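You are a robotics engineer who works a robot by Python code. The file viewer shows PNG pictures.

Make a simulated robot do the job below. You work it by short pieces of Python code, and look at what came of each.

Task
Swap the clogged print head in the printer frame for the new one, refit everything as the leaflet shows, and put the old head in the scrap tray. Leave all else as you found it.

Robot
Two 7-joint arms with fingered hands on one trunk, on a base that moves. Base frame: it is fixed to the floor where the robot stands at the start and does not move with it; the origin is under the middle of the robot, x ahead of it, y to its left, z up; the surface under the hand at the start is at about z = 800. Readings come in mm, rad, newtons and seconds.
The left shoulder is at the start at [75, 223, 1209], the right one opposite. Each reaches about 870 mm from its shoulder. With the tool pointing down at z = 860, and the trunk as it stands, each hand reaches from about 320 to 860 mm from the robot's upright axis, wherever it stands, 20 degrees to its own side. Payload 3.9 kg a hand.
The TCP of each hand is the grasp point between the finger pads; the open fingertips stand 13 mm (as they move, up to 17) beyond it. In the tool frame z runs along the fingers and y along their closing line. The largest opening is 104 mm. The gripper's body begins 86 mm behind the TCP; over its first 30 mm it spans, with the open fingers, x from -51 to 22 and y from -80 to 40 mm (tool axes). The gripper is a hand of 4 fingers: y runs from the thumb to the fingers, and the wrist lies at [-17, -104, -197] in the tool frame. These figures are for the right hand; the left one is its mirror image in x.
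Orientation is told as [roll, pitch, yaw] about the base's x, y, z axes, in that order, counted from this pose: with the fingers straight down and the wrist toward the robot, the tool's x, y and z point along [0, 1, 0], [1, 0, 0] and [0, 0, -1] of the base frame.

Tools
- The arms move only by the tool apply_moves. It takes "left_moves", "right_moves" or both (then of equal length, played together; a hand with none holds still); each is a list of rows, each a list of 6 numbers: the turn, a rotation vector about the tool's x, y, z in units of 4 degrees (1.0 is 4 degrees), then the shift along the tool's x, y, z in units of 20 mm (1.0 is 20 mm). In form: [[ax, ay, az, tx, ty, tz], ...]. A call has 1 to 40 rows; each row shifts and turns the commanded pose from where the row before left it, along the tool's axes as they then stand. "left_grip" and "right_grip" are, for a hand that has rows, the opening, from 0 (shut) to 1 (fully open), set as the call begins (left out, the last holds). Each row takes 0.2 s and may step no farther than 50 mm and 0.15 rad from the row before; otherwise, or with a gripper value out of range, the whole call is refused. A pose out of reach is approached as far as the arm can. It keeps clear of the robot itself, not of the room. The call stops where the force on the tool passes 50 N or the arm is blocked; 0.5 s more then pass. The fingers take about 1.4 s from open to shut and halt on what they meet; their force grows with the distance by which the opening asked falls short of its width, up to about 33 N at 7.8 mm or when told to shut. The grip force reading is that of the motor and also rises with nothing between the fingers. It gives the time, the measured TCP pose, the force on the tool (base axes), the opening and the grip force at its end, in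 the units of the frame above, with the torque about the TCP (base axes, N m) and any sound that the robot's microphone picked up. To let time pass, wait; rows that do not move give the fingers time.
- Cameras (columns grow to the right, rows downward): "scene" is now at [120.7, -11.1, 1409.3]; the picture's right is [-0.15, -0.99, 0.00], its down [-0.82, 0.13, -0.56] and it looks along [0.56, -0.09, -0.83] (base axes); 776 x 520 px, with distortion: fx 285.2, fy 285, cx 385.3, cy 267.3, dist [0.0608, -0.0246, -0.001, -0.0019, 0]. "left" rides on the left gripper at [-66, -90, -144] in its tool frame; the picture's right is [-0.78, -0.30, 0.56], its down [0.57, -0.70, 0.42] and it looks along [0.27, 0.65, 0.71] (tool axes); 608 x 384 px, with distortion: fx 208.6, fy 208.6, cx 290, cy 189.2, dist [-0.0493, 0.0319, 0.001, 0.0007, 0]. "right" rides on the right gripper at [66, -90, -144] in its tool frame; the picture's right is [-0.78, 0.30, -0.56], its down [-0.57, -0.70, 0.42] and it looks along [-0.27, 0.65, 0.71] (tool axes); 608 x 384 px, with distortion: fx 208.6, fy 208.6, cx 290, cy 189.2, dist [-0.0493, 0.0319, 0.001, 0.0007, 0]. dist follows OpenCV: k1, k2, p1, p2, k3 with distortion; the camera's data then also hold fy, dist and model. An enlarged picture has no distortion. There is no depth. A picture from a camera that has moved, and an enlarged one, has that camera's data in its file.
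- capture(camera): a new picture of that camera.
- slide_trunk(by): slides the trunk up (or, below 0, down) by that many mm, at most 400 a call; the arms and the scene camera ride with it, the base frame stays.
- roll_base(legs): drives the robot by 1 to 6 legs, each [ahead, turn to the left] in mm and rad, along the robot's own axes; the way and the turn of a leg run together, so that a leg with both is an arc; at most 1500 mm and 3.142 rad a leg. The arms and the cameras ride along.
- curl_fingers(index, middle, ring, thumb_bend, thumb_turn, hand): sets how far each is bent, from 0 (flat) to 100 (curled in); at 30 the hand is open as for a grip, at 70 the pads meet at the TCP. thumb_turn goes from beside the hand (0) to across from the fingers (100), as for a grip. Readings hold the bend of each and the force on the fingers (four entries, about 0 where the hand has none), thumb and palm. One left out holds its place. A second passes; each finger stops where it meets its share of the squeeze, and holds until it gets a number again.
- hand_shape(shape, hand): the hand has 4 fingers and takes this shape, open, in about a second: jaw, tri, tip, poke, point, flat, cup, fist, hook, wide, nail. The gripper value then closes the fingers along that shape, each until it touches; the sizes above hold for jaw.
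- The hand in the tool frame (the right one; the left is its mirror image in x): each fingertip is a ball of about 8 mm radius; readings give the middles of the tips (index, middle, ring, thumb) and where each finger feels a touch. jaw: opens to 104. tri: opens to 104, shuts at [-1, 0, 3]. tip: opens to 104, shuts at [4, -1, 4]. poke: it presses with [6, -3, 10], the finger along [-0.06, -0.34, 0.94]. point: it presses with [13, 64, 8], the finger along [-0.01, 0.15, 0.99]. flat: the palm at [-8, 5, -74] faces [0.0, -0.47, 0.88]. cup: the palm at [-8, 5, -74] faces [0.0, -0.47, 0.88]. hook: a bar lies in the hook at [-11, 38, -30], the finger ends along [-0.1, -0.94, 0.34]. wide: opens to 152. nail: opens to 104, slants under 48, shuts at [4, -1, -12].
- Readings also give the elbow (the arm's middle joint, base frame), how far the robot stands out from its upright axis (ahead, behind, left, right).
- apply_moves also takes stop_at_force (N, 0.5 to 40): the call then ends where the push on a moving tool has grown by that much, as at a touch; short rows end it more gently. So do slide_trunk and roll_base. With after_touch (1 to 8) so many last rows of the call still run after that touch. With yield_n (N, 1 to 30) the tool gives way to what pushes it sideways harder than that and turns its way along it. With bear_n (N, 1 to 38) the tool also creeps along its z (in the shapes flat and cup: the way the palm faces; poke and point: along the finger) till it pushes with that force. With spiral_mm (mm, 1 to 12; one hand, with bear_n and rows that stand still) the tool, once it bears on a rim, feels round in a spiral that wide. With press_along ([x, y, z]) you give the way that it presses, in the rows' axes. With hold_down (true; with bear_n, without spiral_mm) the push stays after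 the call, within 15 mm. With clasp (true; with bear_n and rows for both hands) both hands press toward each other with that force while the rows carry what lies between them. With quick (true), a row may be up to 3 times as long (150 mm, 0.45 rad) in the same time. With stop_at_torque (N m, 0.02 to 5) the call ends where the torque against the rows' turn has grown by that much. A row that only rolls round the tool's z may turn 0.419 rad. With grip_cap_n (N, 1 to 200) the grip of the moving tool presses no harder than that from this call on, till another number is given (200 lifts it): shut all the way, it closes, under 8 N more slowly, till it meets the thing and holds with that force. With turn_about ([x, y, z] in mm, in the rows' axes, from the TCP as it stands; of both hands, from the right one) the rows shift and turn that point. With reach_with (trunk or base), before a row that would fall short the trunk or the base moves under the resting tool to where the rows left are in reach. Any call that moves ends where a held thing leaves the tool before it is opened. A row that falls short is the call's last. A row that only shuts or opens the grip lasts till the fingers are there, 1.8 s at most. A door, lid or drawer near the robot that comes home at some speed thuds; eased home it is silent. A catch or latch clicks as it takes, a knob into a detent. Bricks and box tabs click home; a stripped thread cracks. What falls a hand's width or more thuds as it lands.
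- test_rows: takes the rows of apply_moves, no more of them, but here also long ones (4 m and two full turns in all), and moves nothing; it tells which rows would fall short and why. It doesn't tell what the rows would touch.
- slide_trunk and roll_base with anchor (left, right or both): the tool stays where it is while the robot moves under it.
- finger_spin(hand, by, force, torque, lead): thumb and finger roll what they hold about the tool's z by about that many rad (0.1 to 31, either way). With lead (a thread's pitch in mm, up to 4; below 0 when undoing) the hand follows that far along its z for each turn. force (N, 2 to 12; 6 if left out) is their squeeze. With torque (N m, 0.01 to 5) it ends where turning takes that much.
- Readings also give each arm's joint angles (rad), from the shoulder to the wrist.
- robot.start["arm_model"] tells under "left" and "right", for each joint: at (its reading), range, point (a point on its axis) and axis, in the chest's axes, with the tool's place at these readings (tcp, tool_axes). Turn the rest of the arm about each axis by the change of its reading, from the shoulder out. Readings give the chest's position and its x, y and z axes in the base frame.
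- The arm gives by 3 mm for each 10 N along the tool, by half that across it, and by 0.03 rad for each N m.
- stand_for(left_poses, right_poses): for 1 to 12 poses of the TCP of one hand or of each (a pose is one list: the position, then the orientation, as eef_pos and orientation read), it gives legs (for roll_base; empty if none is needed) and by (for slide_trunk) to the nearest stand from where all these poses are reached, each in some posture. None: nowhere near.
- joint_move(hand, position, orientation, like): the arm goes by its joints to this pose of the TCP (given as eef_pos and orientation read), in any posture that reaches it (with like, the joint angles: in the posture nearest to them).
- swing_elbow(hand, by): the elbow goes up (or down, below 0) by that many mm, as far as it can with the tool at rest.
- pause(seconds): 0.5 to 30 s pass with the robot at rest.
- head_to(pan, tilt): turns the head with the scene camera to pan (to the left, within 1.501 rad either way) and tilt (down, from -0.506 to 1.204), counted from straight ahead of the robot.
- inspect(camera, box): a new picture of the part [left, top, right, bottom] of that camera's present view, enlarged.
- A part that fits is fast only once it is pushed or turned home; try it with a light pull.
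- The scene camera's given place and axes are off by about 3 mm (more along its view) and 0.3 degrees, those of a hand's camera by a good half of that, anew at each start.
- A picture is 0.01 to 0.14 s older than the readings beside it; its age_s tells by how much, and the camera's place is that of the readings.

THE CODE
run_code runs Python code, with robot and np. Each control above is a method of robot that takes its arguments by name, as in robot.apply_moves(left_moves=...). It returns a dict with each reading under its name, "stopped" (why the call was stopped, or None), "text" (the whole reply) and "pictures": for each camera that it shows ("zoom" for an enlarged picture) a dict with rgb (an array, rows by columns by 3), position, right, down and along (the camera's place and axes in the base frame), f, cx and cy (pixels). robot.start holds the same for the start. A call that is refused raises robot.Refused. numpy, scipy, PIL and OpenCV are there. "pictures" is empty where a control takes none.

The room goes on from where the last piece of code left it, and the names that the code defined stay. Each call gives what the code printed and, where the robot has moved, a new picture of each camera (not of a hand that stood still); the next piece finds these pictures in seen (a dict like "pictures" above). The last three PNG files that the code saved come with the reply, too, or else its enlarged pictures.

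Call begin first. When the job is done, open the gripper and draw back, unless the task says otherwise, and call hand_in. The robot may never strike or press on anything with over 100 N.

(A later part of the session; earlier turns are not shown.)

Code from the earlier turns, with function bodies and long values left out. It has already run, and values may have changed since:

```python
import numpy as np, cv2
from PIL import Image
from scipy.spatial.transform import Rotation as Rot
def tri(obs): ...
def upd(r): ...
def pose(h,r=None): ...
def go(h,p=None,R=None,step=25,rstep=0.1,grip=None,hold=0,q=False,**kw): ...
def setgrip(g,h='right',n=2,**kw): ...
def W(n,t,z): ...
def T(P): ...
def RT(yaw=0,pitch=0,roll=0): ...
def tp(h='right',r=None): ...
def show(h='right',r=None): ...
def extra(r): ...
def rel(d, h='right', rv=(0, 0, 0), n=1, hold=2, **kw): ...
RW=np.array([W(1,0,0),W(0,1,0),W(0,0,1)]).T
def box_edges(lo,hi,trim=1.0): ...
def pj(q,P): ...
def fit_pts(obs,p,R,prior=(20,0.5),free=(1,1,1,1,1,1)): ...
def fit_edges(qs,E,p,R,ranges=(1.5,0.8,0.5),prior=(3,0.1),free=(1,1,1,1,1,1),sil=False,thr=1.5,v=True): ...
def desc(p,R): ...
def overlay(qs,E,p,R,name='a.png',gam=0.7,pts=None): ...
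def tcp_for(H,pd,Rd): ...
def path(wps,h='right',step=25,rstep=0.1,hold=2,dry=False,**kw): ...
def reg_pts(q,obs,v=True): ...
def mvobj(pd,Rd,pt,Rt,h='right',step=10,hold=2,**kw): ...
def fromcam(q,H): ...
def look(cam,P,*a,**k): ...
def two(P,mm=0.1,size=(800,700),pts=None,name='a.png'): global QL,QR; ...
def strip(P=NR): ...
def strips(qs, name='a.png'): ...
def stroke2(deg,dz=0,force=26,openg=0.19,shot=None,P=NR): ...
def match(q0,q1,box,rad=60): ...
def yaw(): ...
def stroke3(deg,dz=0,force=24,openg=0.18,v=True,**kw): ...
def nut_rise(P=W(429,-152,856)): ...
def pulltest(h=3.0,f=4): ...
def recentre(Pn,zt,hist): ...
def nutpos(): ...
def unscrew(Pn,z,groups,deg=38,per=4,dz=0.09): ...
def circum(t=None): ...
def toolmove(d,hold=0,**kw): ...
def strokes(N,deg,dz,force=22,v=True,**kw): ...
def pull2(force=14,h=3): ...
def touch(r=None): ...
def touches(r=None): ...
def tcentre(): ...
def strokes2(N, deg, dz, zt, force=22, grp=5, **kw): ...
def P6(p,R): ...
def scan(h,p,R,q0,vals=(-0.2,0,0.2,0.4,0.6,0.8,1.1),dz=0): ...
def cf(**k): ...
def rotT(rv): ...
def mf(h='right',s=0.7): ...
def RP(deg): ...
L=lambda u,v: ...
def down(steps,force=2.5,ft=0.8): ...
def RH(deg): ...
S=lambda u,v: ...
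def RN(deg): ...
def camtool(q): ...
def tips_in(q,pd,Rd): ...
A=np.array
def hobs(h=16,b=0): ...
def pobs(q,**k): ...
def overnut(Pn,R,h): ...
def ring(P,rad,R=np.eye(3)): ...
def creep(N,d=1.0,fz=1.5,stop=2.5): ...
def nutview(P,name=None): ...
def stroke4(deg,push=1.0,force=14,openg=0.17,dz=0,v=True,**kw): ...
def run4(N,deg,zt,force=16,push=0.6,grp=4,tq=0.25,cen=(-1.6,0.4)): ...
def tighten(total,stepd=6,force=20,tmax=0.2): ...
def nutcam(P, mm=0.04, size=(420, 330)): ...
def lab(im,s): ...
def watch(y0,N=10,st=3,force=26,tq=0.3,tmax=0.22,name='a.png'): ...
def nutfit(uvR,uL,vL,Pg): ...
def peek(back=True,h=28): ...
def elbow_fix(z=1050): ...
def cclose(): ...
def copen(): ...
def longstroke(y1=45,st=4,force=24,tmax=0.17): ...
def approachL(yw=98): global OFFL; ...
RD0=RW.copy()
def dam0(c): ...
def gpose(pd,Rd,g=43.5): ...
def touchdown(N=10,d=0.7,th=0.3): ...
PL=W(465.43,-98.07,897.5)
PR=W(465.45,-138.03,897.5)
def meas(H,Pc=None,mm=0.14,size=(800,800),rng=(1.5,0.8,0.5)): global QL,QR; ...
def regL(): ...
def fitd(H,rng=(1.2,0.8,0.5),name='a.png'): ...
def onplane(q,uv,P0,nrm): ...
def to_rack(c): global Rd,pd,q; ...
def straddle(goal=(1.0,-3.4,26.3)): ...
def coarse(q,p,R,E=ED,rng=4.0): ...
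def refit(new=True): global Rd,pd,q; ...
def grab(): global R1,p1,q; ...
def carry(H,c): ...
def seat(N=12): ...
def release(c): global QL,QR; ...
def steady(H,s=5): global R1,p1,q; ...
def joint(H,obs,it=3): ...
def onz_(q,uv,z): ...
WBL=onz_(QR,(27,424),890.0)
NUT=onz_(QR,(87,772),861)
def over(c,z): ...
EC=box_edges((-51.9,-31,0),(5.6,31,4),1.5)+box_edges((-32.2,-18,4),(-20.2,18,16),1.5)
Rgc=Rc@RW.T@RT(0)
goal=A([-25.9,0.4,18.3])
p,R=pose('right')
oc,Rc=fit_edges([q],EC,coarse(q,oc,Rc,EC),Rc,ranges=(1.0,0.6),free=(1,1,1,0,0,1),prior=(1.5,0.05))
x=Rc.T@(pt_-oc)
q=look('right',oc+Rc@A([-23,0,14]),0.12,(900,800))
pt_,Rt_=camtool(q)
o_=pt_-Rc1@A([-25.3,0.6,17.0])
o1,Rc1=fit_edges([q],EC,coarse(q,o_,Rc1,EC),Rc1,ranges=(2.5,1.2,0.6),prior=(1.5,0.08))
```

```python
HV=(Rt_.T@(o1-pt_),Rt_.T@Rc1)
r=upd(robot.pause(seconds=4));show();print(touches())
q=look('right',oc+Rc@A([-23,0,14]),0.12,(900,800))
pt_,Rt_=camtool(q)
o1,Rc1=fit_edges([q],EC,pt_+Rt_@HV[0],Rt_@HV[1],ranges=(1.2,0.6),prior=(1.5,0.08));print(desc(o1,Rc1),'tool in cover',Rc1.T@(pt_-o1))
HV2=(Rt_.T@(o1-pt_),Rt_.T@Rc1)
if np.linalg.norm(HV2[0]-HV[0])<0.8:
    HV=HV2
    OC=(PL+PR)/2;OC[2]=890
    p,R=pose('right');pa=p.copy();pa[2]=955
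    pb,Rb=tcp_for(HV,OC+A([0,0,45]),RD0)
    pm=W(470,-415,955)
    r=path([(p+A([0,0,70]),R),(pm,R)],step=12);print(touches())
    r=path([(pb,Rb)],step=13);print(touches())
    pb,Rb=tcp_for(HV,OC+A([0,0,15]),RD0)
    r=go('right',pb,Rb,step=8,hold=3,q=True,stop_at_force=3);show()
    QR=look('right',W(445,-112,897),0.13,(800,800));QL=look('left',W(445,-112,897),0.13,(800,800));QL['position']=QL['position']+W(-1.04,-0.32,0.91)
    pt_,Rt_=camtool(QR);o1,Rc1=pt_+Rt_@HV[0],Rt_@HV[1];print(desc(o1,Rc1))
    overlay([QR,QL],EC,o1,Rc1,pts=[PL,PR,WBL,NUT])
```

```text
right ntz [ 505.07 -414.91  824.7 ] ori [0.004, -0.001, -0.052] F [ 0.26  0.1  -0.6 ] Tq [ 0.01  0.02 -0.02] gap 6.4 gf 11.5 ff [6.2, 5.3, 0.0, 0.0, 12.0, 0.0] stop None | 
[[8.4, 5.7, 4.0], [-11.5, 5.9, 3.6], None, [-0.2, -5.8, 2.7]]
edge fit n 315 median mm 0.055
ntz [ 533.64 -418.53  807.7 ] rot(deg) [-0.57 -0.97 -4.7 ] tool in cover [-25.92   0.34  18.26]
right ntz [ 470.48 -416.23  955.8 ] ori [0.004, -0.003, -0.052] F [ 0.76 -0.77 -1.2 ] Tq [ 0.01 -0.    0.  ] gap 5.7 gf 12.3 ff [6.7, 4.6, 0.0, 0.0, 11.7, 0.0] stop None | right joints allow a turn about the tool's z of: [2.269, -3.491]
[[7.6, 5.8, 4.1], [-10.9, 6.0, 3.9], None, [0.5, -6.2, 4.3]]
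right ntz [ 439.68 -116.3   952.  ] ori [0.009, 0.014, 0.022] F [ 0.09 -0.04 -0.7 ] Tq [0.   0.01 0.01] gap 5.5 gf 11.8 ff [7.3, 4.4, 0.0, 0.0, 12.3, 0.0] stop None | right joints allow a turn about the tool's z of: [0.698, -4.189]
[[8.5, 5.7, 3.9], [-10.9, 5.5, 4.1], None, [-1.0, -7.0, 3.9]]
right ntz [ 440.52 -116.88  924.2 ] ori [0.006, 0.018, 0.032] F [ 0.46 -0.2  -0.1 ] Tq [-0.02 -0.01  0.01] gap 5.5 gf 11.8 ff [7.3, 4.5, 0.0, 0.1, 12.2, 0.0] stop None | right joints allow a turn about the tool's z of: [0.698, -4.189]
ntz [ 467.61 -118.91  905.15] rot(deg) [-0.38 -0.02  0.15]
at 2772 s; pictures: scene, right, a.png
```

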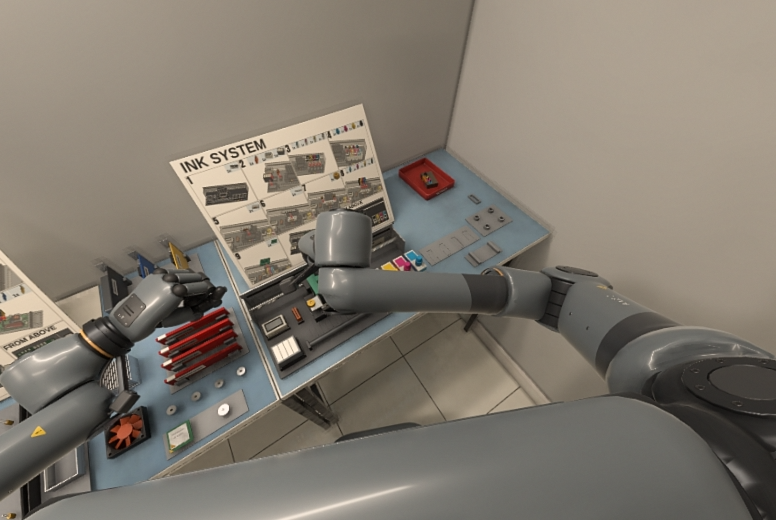

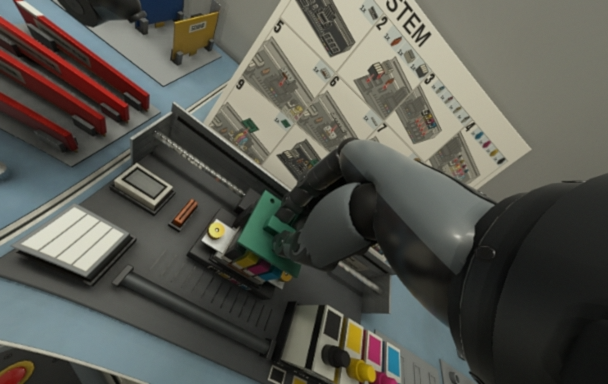

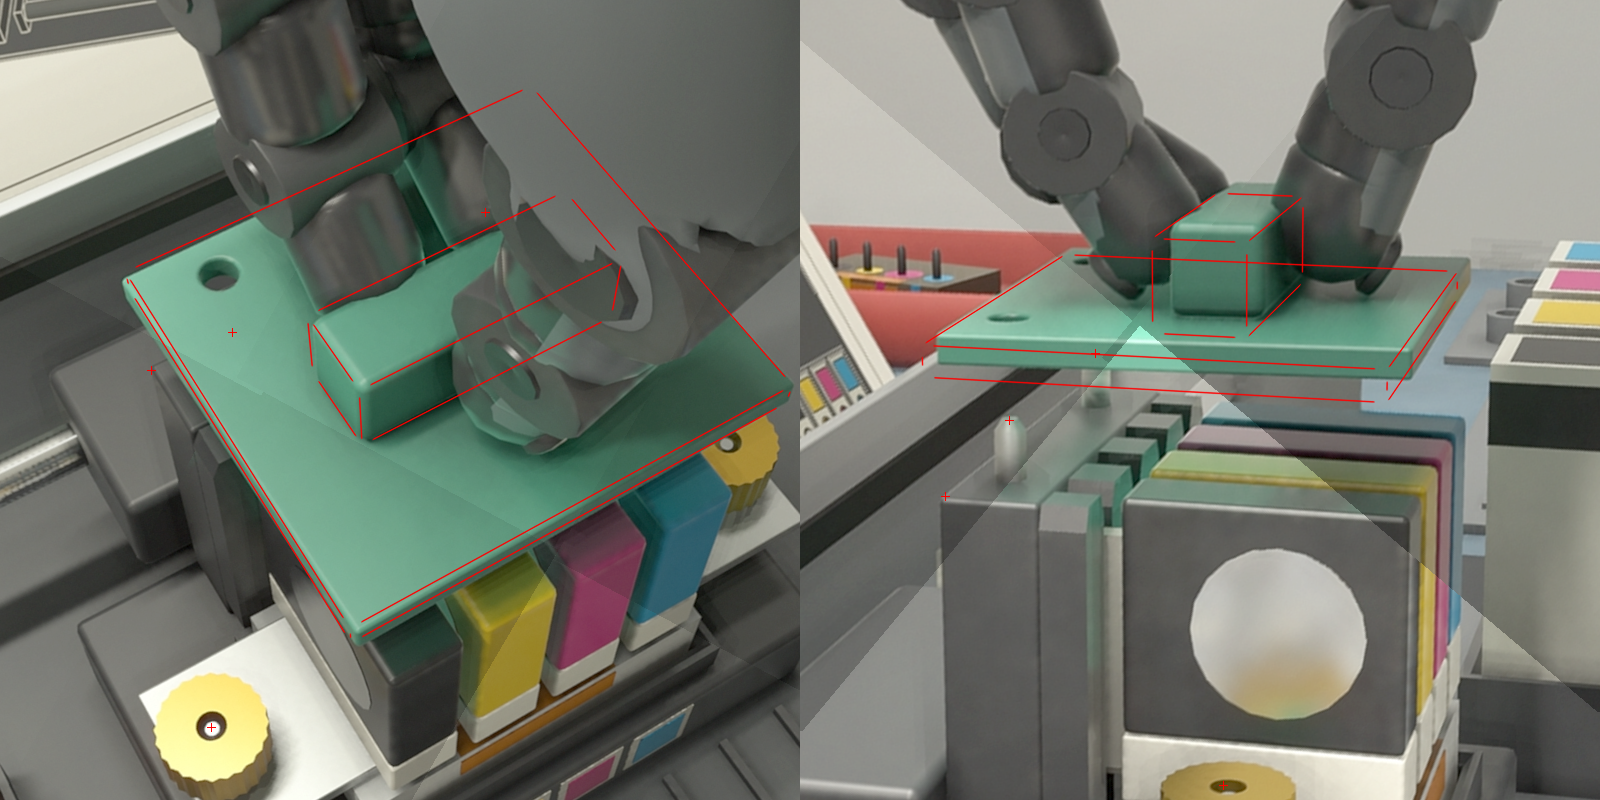

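```python
NUTR=W(431.9,-163.4,861)
reg_pts(QR,[(WBL,(153,371)),(NUT,(212,726)),(NUTR,(729,441))])
cBL,cFL_,cFR_,cBR_=(5.6,31,4),(-51.9,31,4),(-51.9,-31,4),(5.6,-31,4)
obs=[(QR,cBL,A([122,282])),(QR,cFL_,A([358,632])),(QR,cFR_,A([795,380])),(QR,(0,20,4),A([218,274])),
(QL,cBL,A([135,335])),(QL,(5.6,31,0),A([136,362])),(QL,cFL_,A([611,350])),(QL,(-51.9,31,0),A([611,380])),(QL,cFR_,A([672,258])),(QL,cBR_,A([270,249])),(QL,(0,20,4),A([208,317])),(QL,(0,-20,4),A([278,261]))]
o1,Rc1=fit_pts(obs,o1,Rc1);print(desc(o1,Rc1))
for q_,X,uv in obs: print(q_['cam'],X,np.round(pj(q_,o1+Rc1@A(X))[0]-uv,1))
print('hole L tri',T(tri([(QR,(218,274)),(QL,(208,317))])[0]) if False else '')
pt_,Rt_=camtool(QR);HV=(Rt_.T@(o1-pt_),Rt_.T@Rc1);print('tool in cover',Rc1.T@(pt_-o1))
overlay([QR,QL],EC,o1,Rc1,pts=[PL,PR,WBL,NUT,o1+Rc1@A([0,20,4]),o1+Rc1@A([0,-20,4])])
```

```text
reg right [-0.24  0.26  0.4 ] res [-0.12 -0.17  0.07 -0.09  0.05  0.26]
pt rms mm 0.4
ntz [ 465.74 -117.24  906.83] rot(deg) [0.29 0.8  1.58]
right (5.6, 31, 4) [-1.6 -0.5]
right (-51.9, 31, 4) [1.  3.9]
right (-51.9, -31, 4) [3.5 2.4]
right (0, 20, 4) [0.6 0.2]
left (5.6, 31, 4) [ 1.4 -2.1]
left (5.6, 31, 0) [1.6 3.2]
left (-51.9, 31, 4) [-2.3 -2.6]
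left (-51.9, 31, 0) [-2.5  0.9]
left (-51.9, -31, 4) [-7.6 -0.6]
left (5.6, -31, 4) [-2.2 -0.8]
left (0, 20, 4) [-1.6 -0.2]
left (0, -20, 4) [8.3 1.1]
hole L tri 
tool in cover [-24.53  -0.25  16.63]
at 2772 s; pictures: a.png
```

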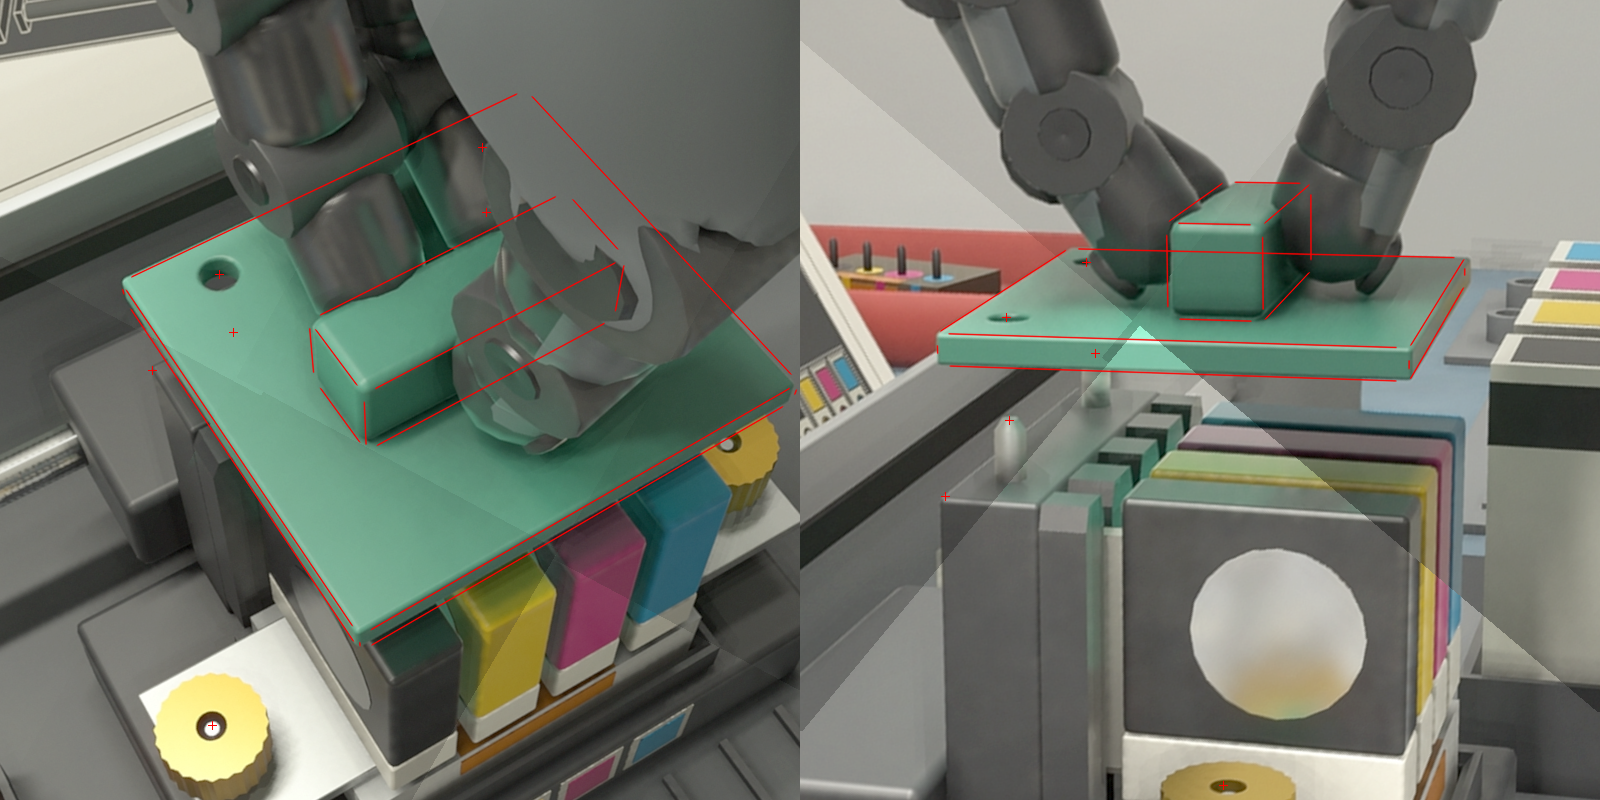

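```python
o1,Rc1=fit_pts(obs[:-1],o1,Rc1);print(desc(o1,Rc1))
pt_,Rt_=camtool(QR);HV=(Rt_.T@(o1-pt_),Rt_.T@Rc1)
r=mvobj(o1,Rc1,OC+A([0,0,9.5]),Rot.from_rotvec(W(0,np.radians(0.4),0)).as_matrix()@RD0,step=2.5,hold=3,stop_at_force=2.5);show()
def mc():
    global QR,QL,o1,Rc1
    QR=look('right',W(445,-112,897),0.13,(800,800));QL=look('left',W(445,-112,897),0.13,(800,800));QL['position']=QL['position']+W(-1.04,-0.32,0.91)
    pt_,Rt_=camtool(QR);o1,Rc1=pt_+Rt_@HV[0],Rt_@HV[1];print(desc(o1,Rc1))
    overlay([QR,QL],[],o1,Rc1,pts=[WBL,NUT])
mc()
```

```text
pt rms mm 0.31
ntz [ 465.62 -117.29  906.79] rot(deg) [0.34 0.87 1.42]
right ntz [ 439.52 -119.18  916.1 ] ori [0.004, 0.014, 0.009] F [-0.54 -0.75 -0.9 ] Tq [-0.04  0.02  0.  ] gap 5.5 gf 11.8 ff [7.4, 4.4, 0.0, 0.0, 12.3, 0.1] stop None | right joints allow a turn about the tool's z of: [0.698, -4.189]
ntz [ 466.31 -119.42  899.62] rot(deg) [0.24 0.67 0.05]
at 2774 s; pictures: scene, right, a.png
```

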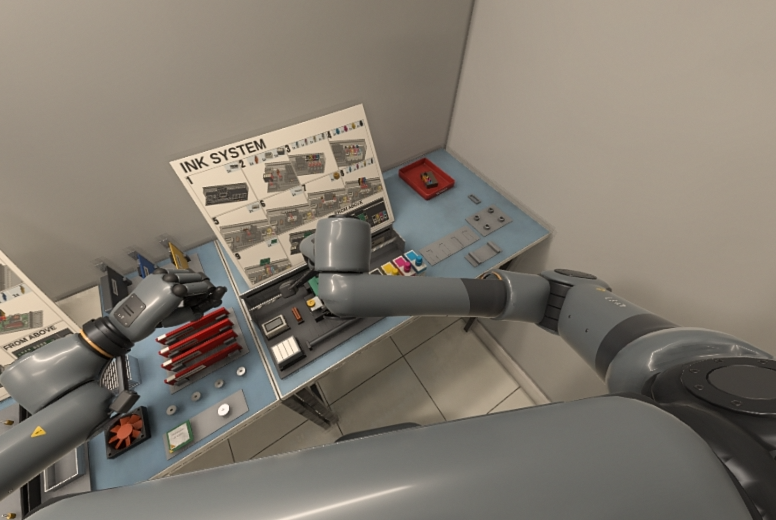

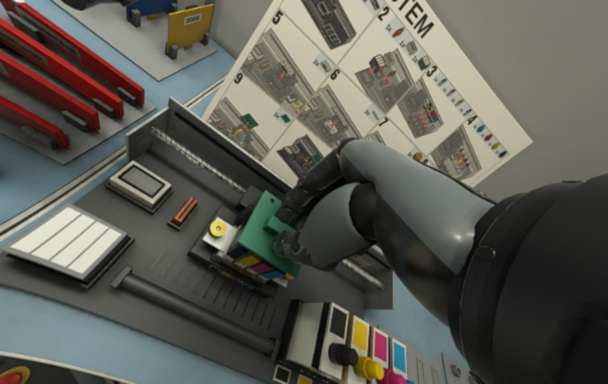

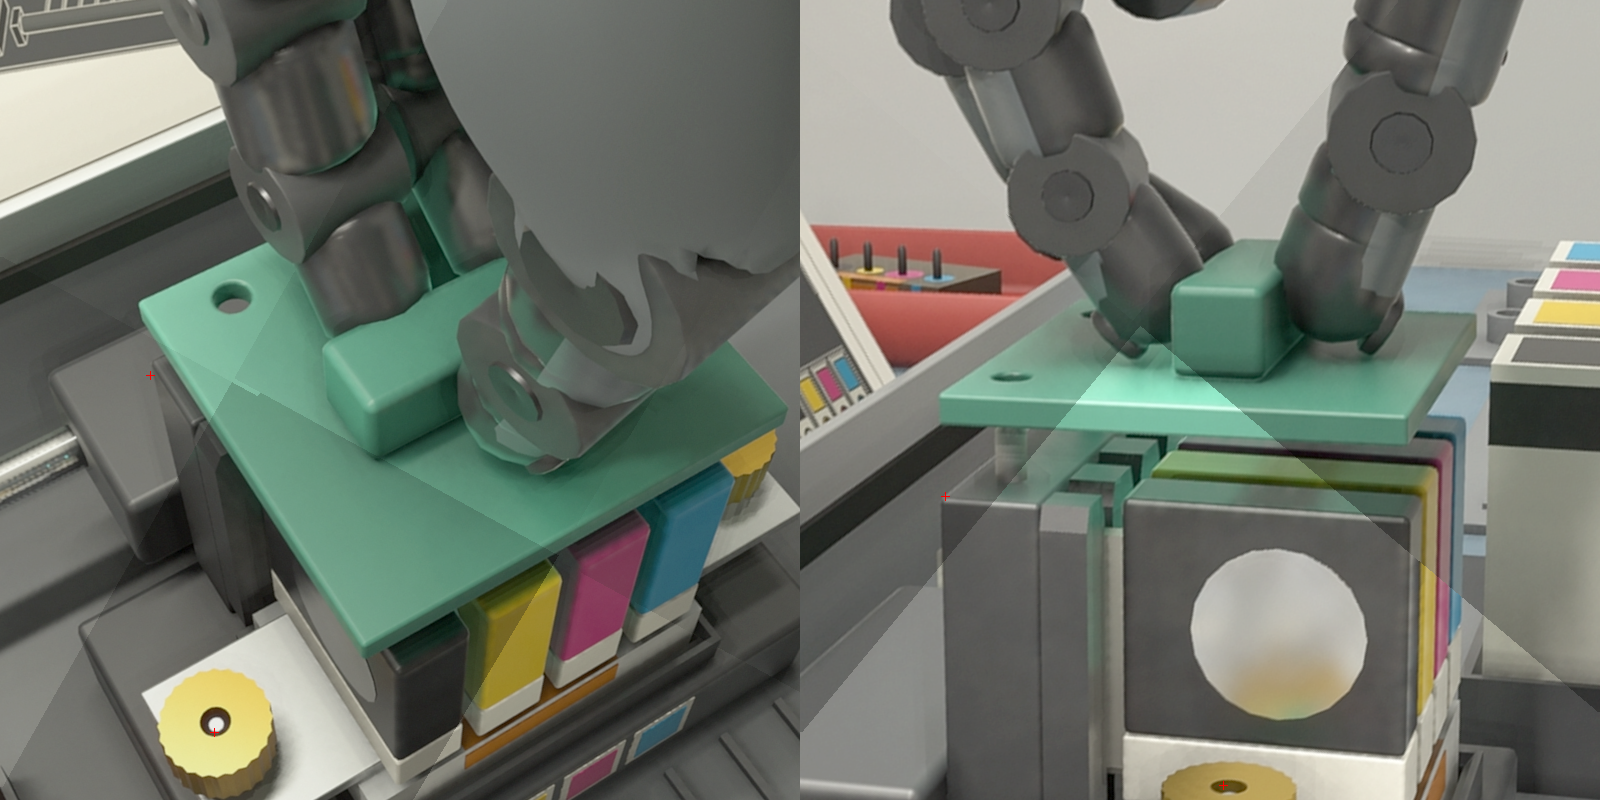

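```python
reg_pts(QR,[(WBL,(153,367)),(NUT,(216,721))])
obs=[(QR,cBL,A([137,302])),(QR,cFL_,A([365,645])),(QR,cFR_,A([788,408])),(QR,(0,20,4),A([232,296])),
(QL,cBL,A([140,394])),(QL,(5.6,31,0),A([141,424])),(QL,cFL_,A([610,415])),(QL,(-51.9,31,0),A([610,445])),(QL,cFR_,A([677,313])),(QL,(0,20,4),A([212,376]))]
o1,Rc1=fit_pts(obs,o1,Rc1);print(desc(o1,Rc1))
e=T(OC-o1);print(e, 'holes',T(o1+Rc1@A([0,20,0])),T(o1+Rc1@A([0,-20,0])))
pt_,Rt_=camtool(QR);HV=(Rt_.T@(o1-pt_),Rt_.T@Rc1)
if max(abs(e[:2]))<1.6:
    r=rel((e[0],e[1],-0.5),hold=2,stop_at_force=2.5);show()
    r=seat(11)
    mc()
```

```text
reg right [-1.24  0.97  0.25] res [-0.08 -0.06  0.07  0.09]
pt rms mm 0.37
ntz [ 465.24 -118.49  899.1 ] rot(deg) [0.35 0.67 0.21]
[ 0.2   0.44 -9.1 ] holes [465.16 -98.49 899.22] [ 465.31 -138.49  898.97]
right ntz [ 440.34 -117.79  917.8 ] ori [0.002, 0.012, 0.009] F [-0.35 -0.06  0.3 ] Tq [ 0.   -0.02  0.  ] gap 5.5 gf 12.2 ff [7.2, 4.5, 0.0, 0.0, 12.1, 0.0] stop None | right joints allow a turn about the tool's z of: [0.698, -4.189]
[ 439.81 -117.77  914.4 ] [-0.1   0.13 -0.29] [7.3, 4.5, 0.0, 0.0, 12.2, 0.0] False False
[ 439.16 -117.49  913.5 ] [ 0.21 -0.12 -0.13] [7.3, 4.6, 0.1, 0.1, 12.2, 0.0] False False
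[ 439.16 -117.49  913.5 ] [ 0.23 -0.05 -0.05] [7.3, 4.5, 0.0, 0.0, 12.1, 0.0] False False
[ 440.65 -117.59  912.6 ] [-0.09 -0.41  0.3 ] [7.4, 4.6, 0.1, 0.1, 11.9, 0.0] False False
[ 439.61 -118.23  911.3 ] [ 0.35  0.44 -0.25] [7.1, 5.0, 0.0, 0.0, 11.9, 0.0] False False
[ 440.   -118.07  909.6 ] [ 0.33 -0.29 -0.26] [7.3, 4.8, 0.0, 0.0, 12.0, 0.0] False False
[ 440.74 -117.63  908.3 ] [ 0.03  0.1  -0.19] [7.2, 4.6, 0.0, 0.0, 12.2, 0.0] False False
[ 440.76 -118.08  907.7 ] [ 0.05  0.45 -0.2 ] [7.2, 4.6, 0.1, 0.0, 12.1, 0.0] False False
[ 439.89 -117.59  906.3 ] [ 0.39 -0.13 -0.4 ] [7.3, 4.6, 0.0, 0.0, 12.2, 0.0] False False
[ 440.02 -117.54  906.  ] [-0.29 -0.52  1.68] [7.5, 4.8, 0.0, 0.0, 12.7, 0.0] False False
[ 440.02 -117.54  906.  ] [ 0.13 -0.11  2.19] [7.5, 4.7, 0.0, 0.0, 12.7, 0.1] False False
ntz [ 465.75 -119.22  889.3 ] rot(deg) [0.33 0.6  0.35]
at 2786 s; pictures: scene, right, a.png
```

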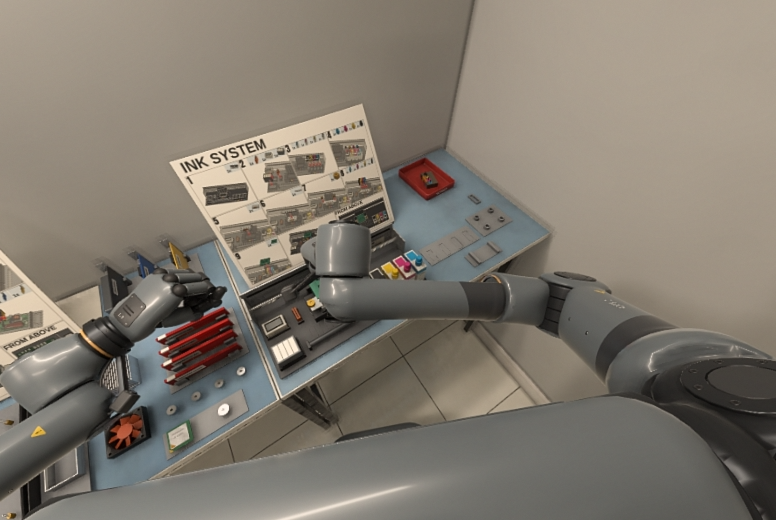

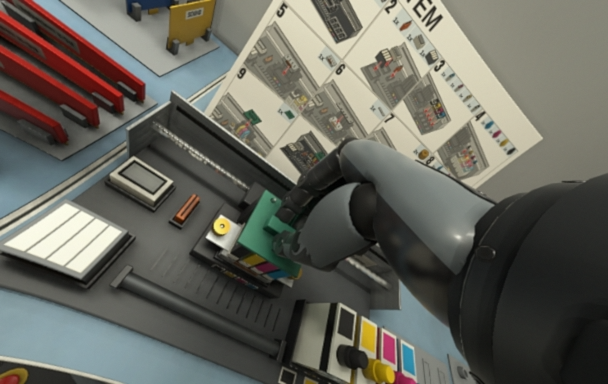

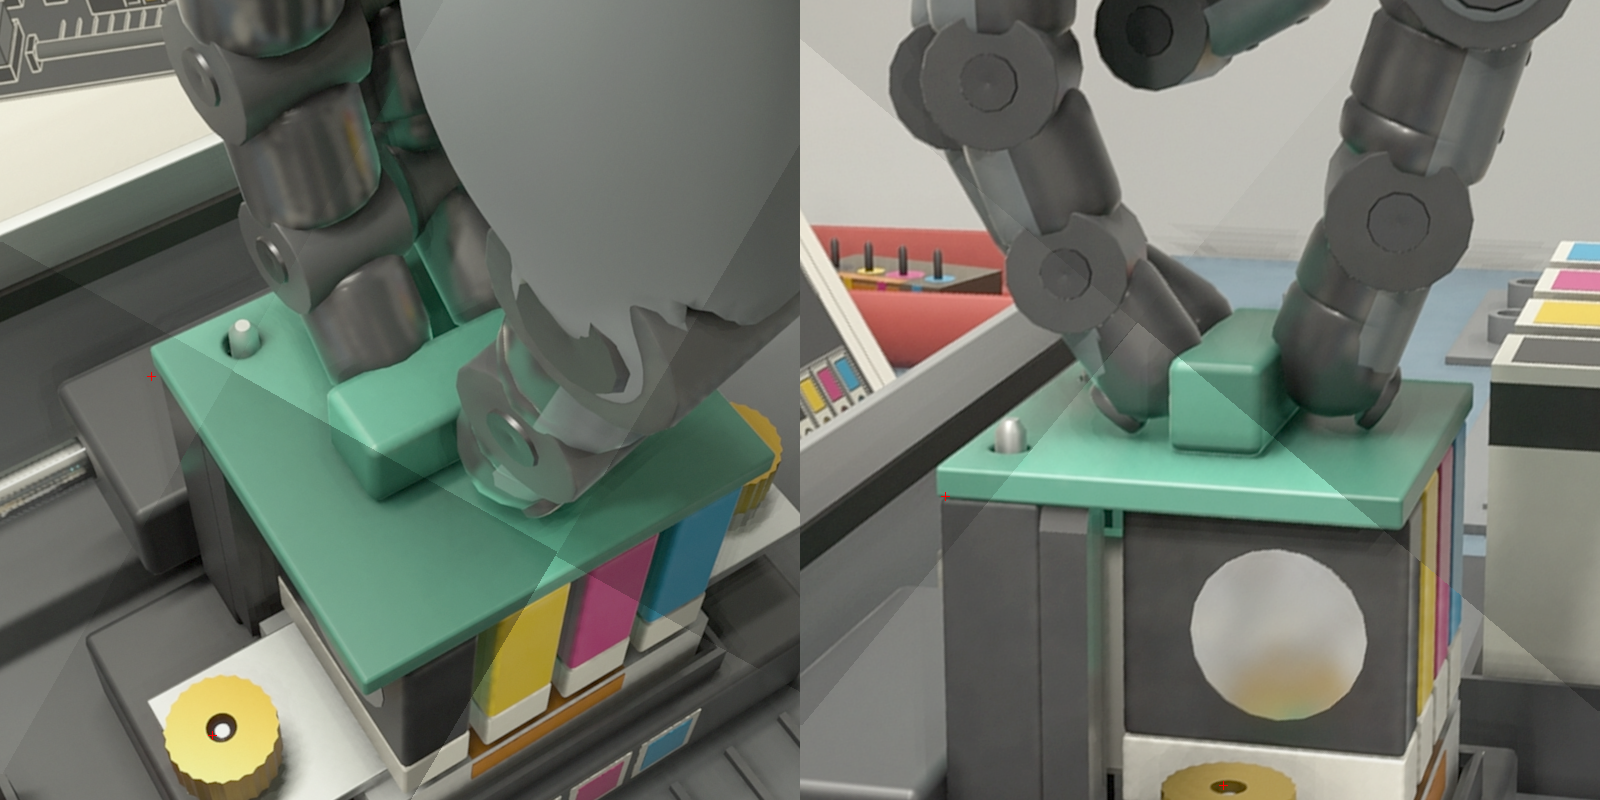

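```python
for i in range(6):
    r=rel((0,0,-0.8),n=1,hold=3,stop_at_force=10)
    F=T(np.array(r.get('right_mean force',r['right_force'])))
    print(tp()[0],F,T(A(r['right_wrist_torque'])),r['right_finger forces'],bool(r['stopped']),'heard' in r['text'] and extra(r))
    if r['stopped'] or F[2]>11 or 'snap' in r['text']: break
mc()
```

```text
[ 440.18 -118.15  906.1 ] [ 0.57 -1.73  5.11] [0.03 0.05 0.  ] [7.6, 5.1, 0.0, 0.1, 15.0, 0.0] False right joints allow a turn about the tool's z of: [0.698, -4.189] / heard: snap
ntz [ 465.91 -119.9   889.4 ] rot(deg) [0.32 0.55 0.31]
at 2787 s; pictures: scene, a.png
```

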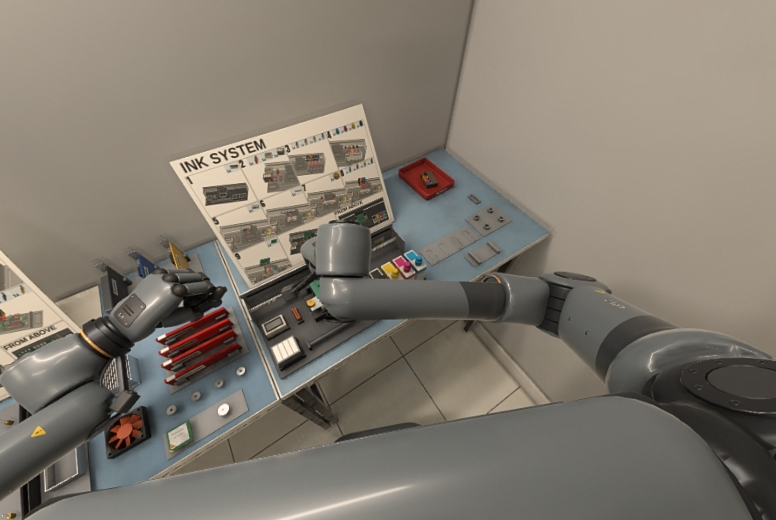

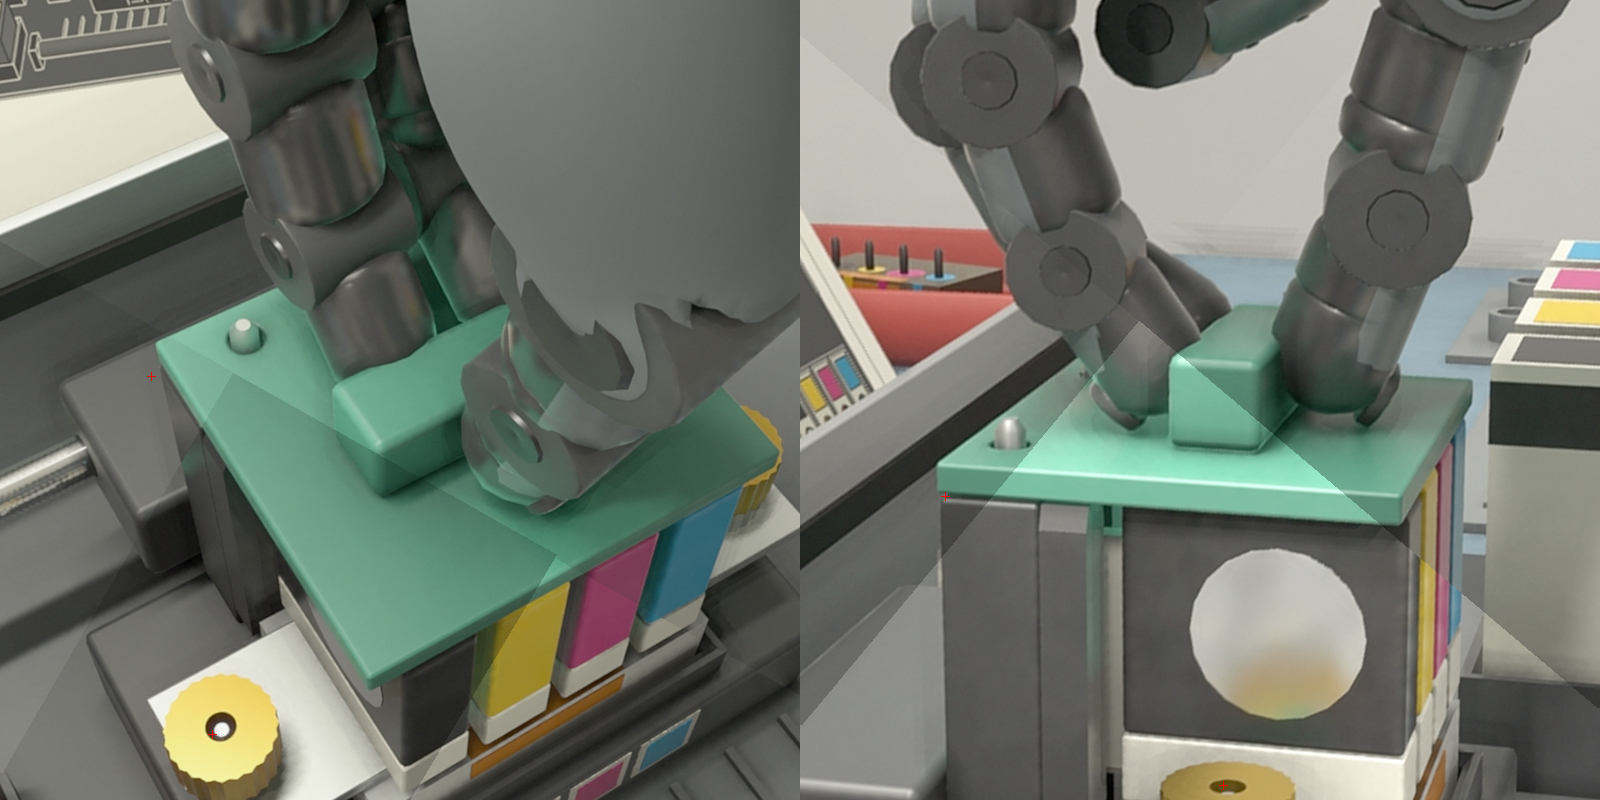

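```python
for i in range(8):
    r=rel((0,0,0.5),n=1,hold=3)
    F=T(np.array(r.get('right_mean force',r['right_force'])))
    print(tp()[0],F,'heard' in r['text'] and extra(r))
    if F[2]<-1.0 or 'heard' in r['text']: break
popped='pop' in r['text']
if not popped:
    r=setgrip(0.24,n=5);show();print(touches())
    r=rel((0,0,12),n=4,hold=1,stop_at_force=3);show()
    r=rel((0,0,70),n=7,hold=2,stop_at_force=4);show()
two(W(440,-118,885),0.16,(800,800))
```

```text
[ 440.18 -118.15  906.1 ] [ 0.04 -1.58  5.2 ] False
[ 439.96 -118.17  906.  ] [ 1.68 -1.86  2.81] False
[ 439.39 -117.48  906.5 ] [ 1.37 -1.62  2.76] False
[ 439.57 -117.56  906.6 ] [ 0.41 -1.01  0.98] False
[ 439.57 -117.56  906.6 ] [ 0.59 -0.75  0.68] False
[ 439.48 -117.52  906.7 ] [ 1.74 -1.26 -1.59] False
right ntz [ 439.62 -118.45  906.7 ] ori [0.004, 0.012, 0.009] F [ 1.4  -0.28 -0.2 ] Tq [ 0.01 -0.06 -0.02] gap 22.6 gf 0.1 ff [0.1, 0.0, 0.1, 0.0, 0.0, 0.1] stop None | right joints allow a turn about the tool's z of: [0.698, -4.189]
[None, None, None, None]
right ntz [ 440.59 -118.22  919.  ] ori [0.004, 0.012, 0.009] F [-0.22  0.75  0.  ] Tq [ 0.02 -0.04 -0.02] gap 22.6 gf 0.1 ff [0.0, 0.0, 0.0, 0.0, 0.1, 0.0] stop None | right joints allow a turn about the tool's z of: [0.698, -4.189]
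right ntz [ 440.67 -118.04  990.3 ] ori [0.003, 0.01, 0.01] F [-0.59 -0.61 -0.5 ] Tq [-0.    0.02  0.03] gap 22.6 gf 0.0 ff [0.1, 0.0, 0.0, 0.0, 0.0, 0.0] stop None | right joints allow a turn about the tool's z of: [0.524, -4.189]
at 2799 s; pictures: scene, right, a.png
```

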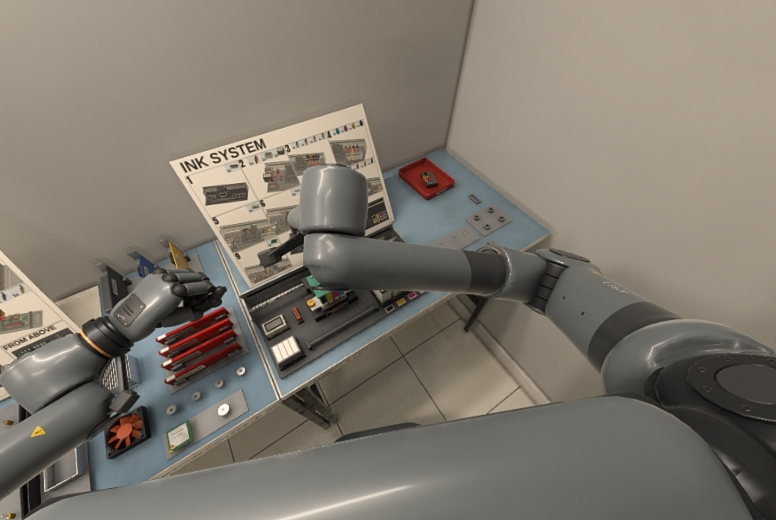

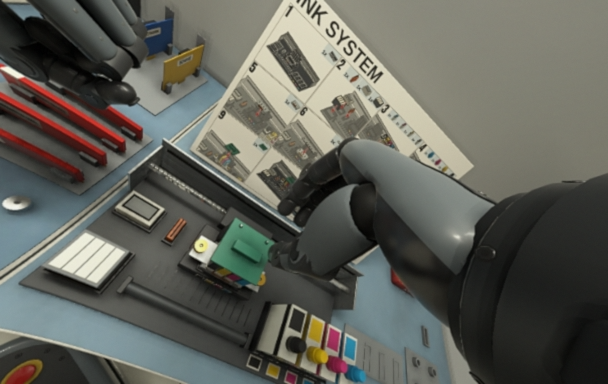

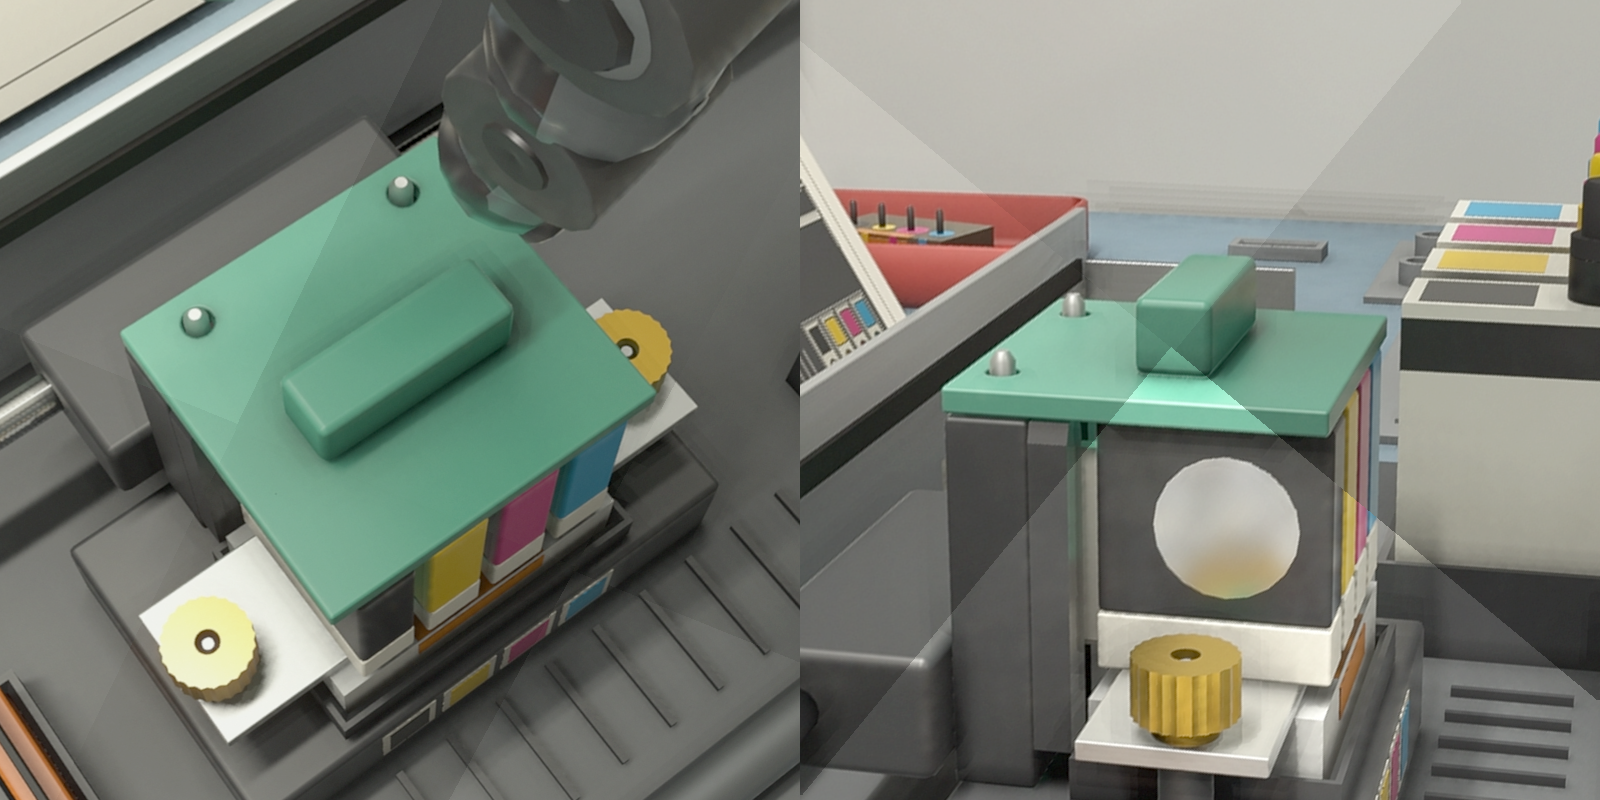

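```python
print({k:robot.start[k] for k in robot.start if 'eef_pos' in k or 'orientation' in k})
r=path([(W(400,-200,1020),RT(0)),(W(380,-380,1020),RT(-0.2))],step=25)
r=upd(robot.capture(camera='scene')) if False else None
sc=robot.capture(camera='scene')['pictures']['scene']
s0=robot.start['pictures']['scene']
print(s0['position'],sc['position'],s0['along'],sc['along'])
Image.fromarray(np.vstack([s0['rgb'],sc['rgb']])).save('b.png')
z=robot.inspect(camera='scene',box=[160,95,410,300])['pictures']['zoom']
Image.fromarray(z['rgb']).save('c.png')
```

```text
{'left_eef_pos': [459.8, 127.0, 1025.9], 'left_orientation': [-0.001, 0.0, 0.0], 'right_eef_pos': [512.8, -278.4, 1020.7], 'right_orientation': [0.001, -0.001, -0.001]}
right ntz [ 379.01 -378.33 1018.9 ] ori [0.002, 0.005, -0.204] F [-0.09  0.04  0.1 ] Tq [ 0.03  0.01 -0.01] gap 22.6 gf 0.0 ff [0.0, 0.0, 0.0, 0.0, 0.0, 0.1] stop None | right joints allow a turn about the tool's z of: [1.92, -4.014]
[ 120.7  -11.1 1409.3] [ 120.6  -10.6 1408.9] [ 0.56 -0.09 -0.83] [ 0.55 -0.09 -0.83]
at 2802 s; pictures: scene, right, b.png, c.png
```

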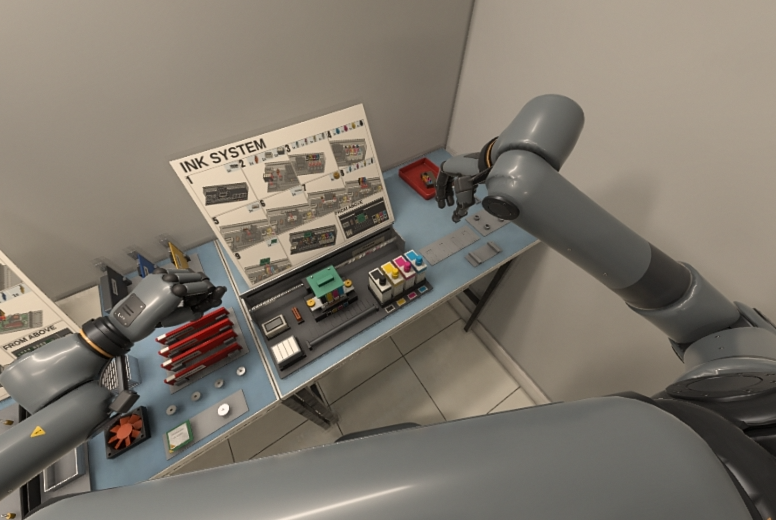

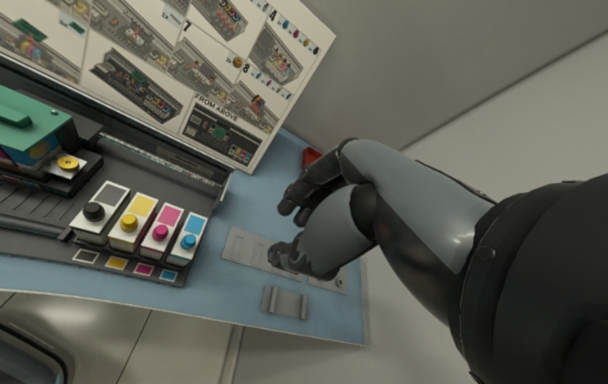

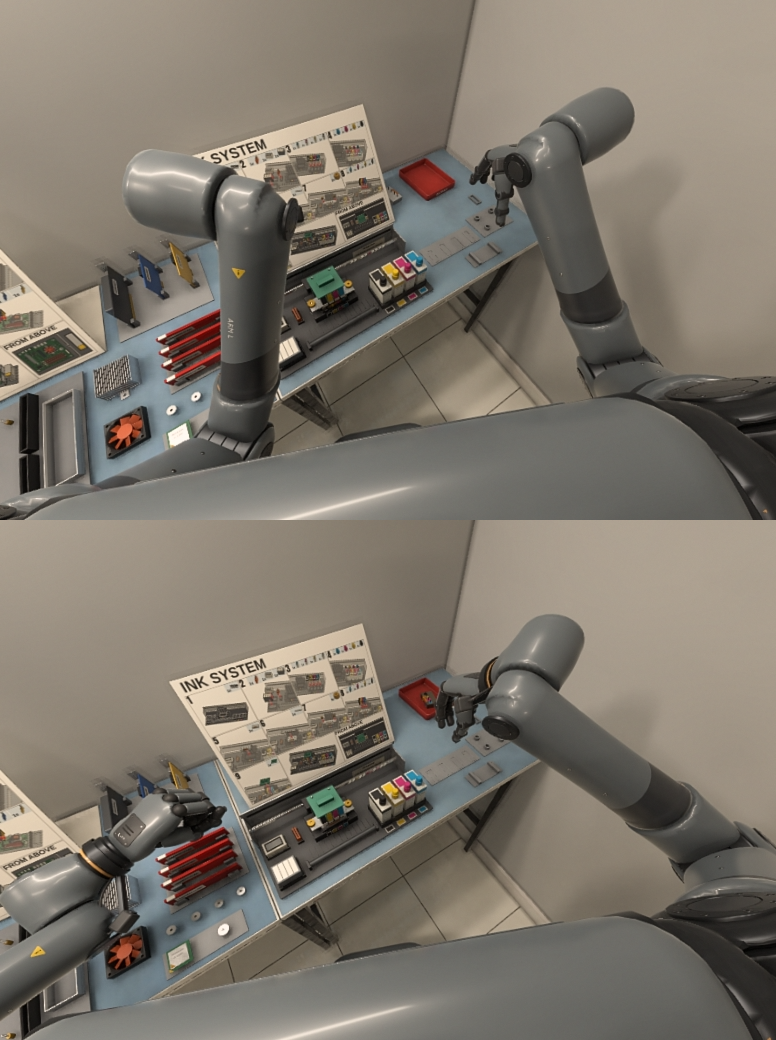

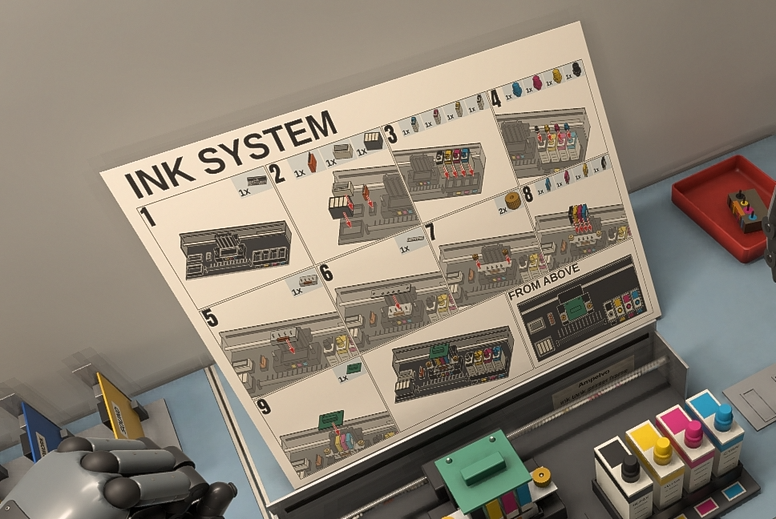

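```python
p,R=pose('left')
r=path([(p+W(-40,20,85),R)],h='left',step=15,stop_at_force=6)
r=upd(robot.hand_shape(shape='jaw',hand='left'))
r=upd(robot.hand_shape(shape='jaw',hand='right'))
r=upd(robot.apply_moves(left_moves=[[0]*6]*3,right_moves=[[0]*6]*3,left_grip=1.0,right_grip=1.0))
p,R=pose('right')
r=path([(W(300,-400,1040),R)],step=20,stop_at_force=6)
show('left');show('right')
z1=robot.inspect(camera='scene',box=[385,145,475,210])['pictures']['zoom']
z2=robot.inspect(camera='scene',box=[245,225,445,380])['pictures']['zoom']
Image.fromarray(z1['rgb']).save('a.png');Image.fromarray(z2['rgb']).save('b.png')
```

```text
left ntz [ 448.71   75.06 1041.4 ] ori [0.16, -0.864, -1.365] F [ 0.67  0.04 -0.1 ] Tq [-0.02 -0.01 -0.01] gap 0.2 gf 0.1 ff [0.0, 0.0, 0.1, 0.0, 0.0, 0.0] stop None | left joints allow a turn about the tool's z of: [3.665, -0.524]
right hand would fall short: row 5 (row 5: joint 4, 6 at its end (1 is at the shoulder); short by 18.0 mm and 0.0 rad; another posture of the arm reaches the last pose; with reach_with the robot looks for a place from which the rows are in reach)
right fingertips at the last pose, as now bent (base frame): [[490.0, -225.0, 1037.0], [496.0, -247.0, 1036.0], [500.0, -271.0, 1040.0], [376.0, -261.0, 1039.0]]
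left ntz [ 448.75   75.15 1041.3 ] ori [0.16, -0.864, -1.365] F [ 0.88  0.27 -0.5 ] Tq [-0.01  0.    0.01] gap 102.7 gf 0.1 ff [0.0, 0.1, 0.0, 0.0, 0.0, 0.0] stop None | left joints allow a turn about the tool's z of: [3.665, -0.524] / right joints allow a turn about the tool's z of: [1.92, -4.014]
right ntz [ 378.82 -378.25 1018.9 ] ori [0.002, 0.005, -0.204] F [0.22 0.01 0.9 ] Tq [0.03 0.01 0.  ] gap 93.5 gf 0.1 ff [0.0, 0.1, 0.0, 0.1, 0.1, 0.0] stop None | left joints allow a turn about the tool's z of: [3.665, -0.524] / right joints allow a turn about the tool's z of: [1.92, -4.014]
at 2809 s; pictures: scene, right, left, a.png, b.png
```

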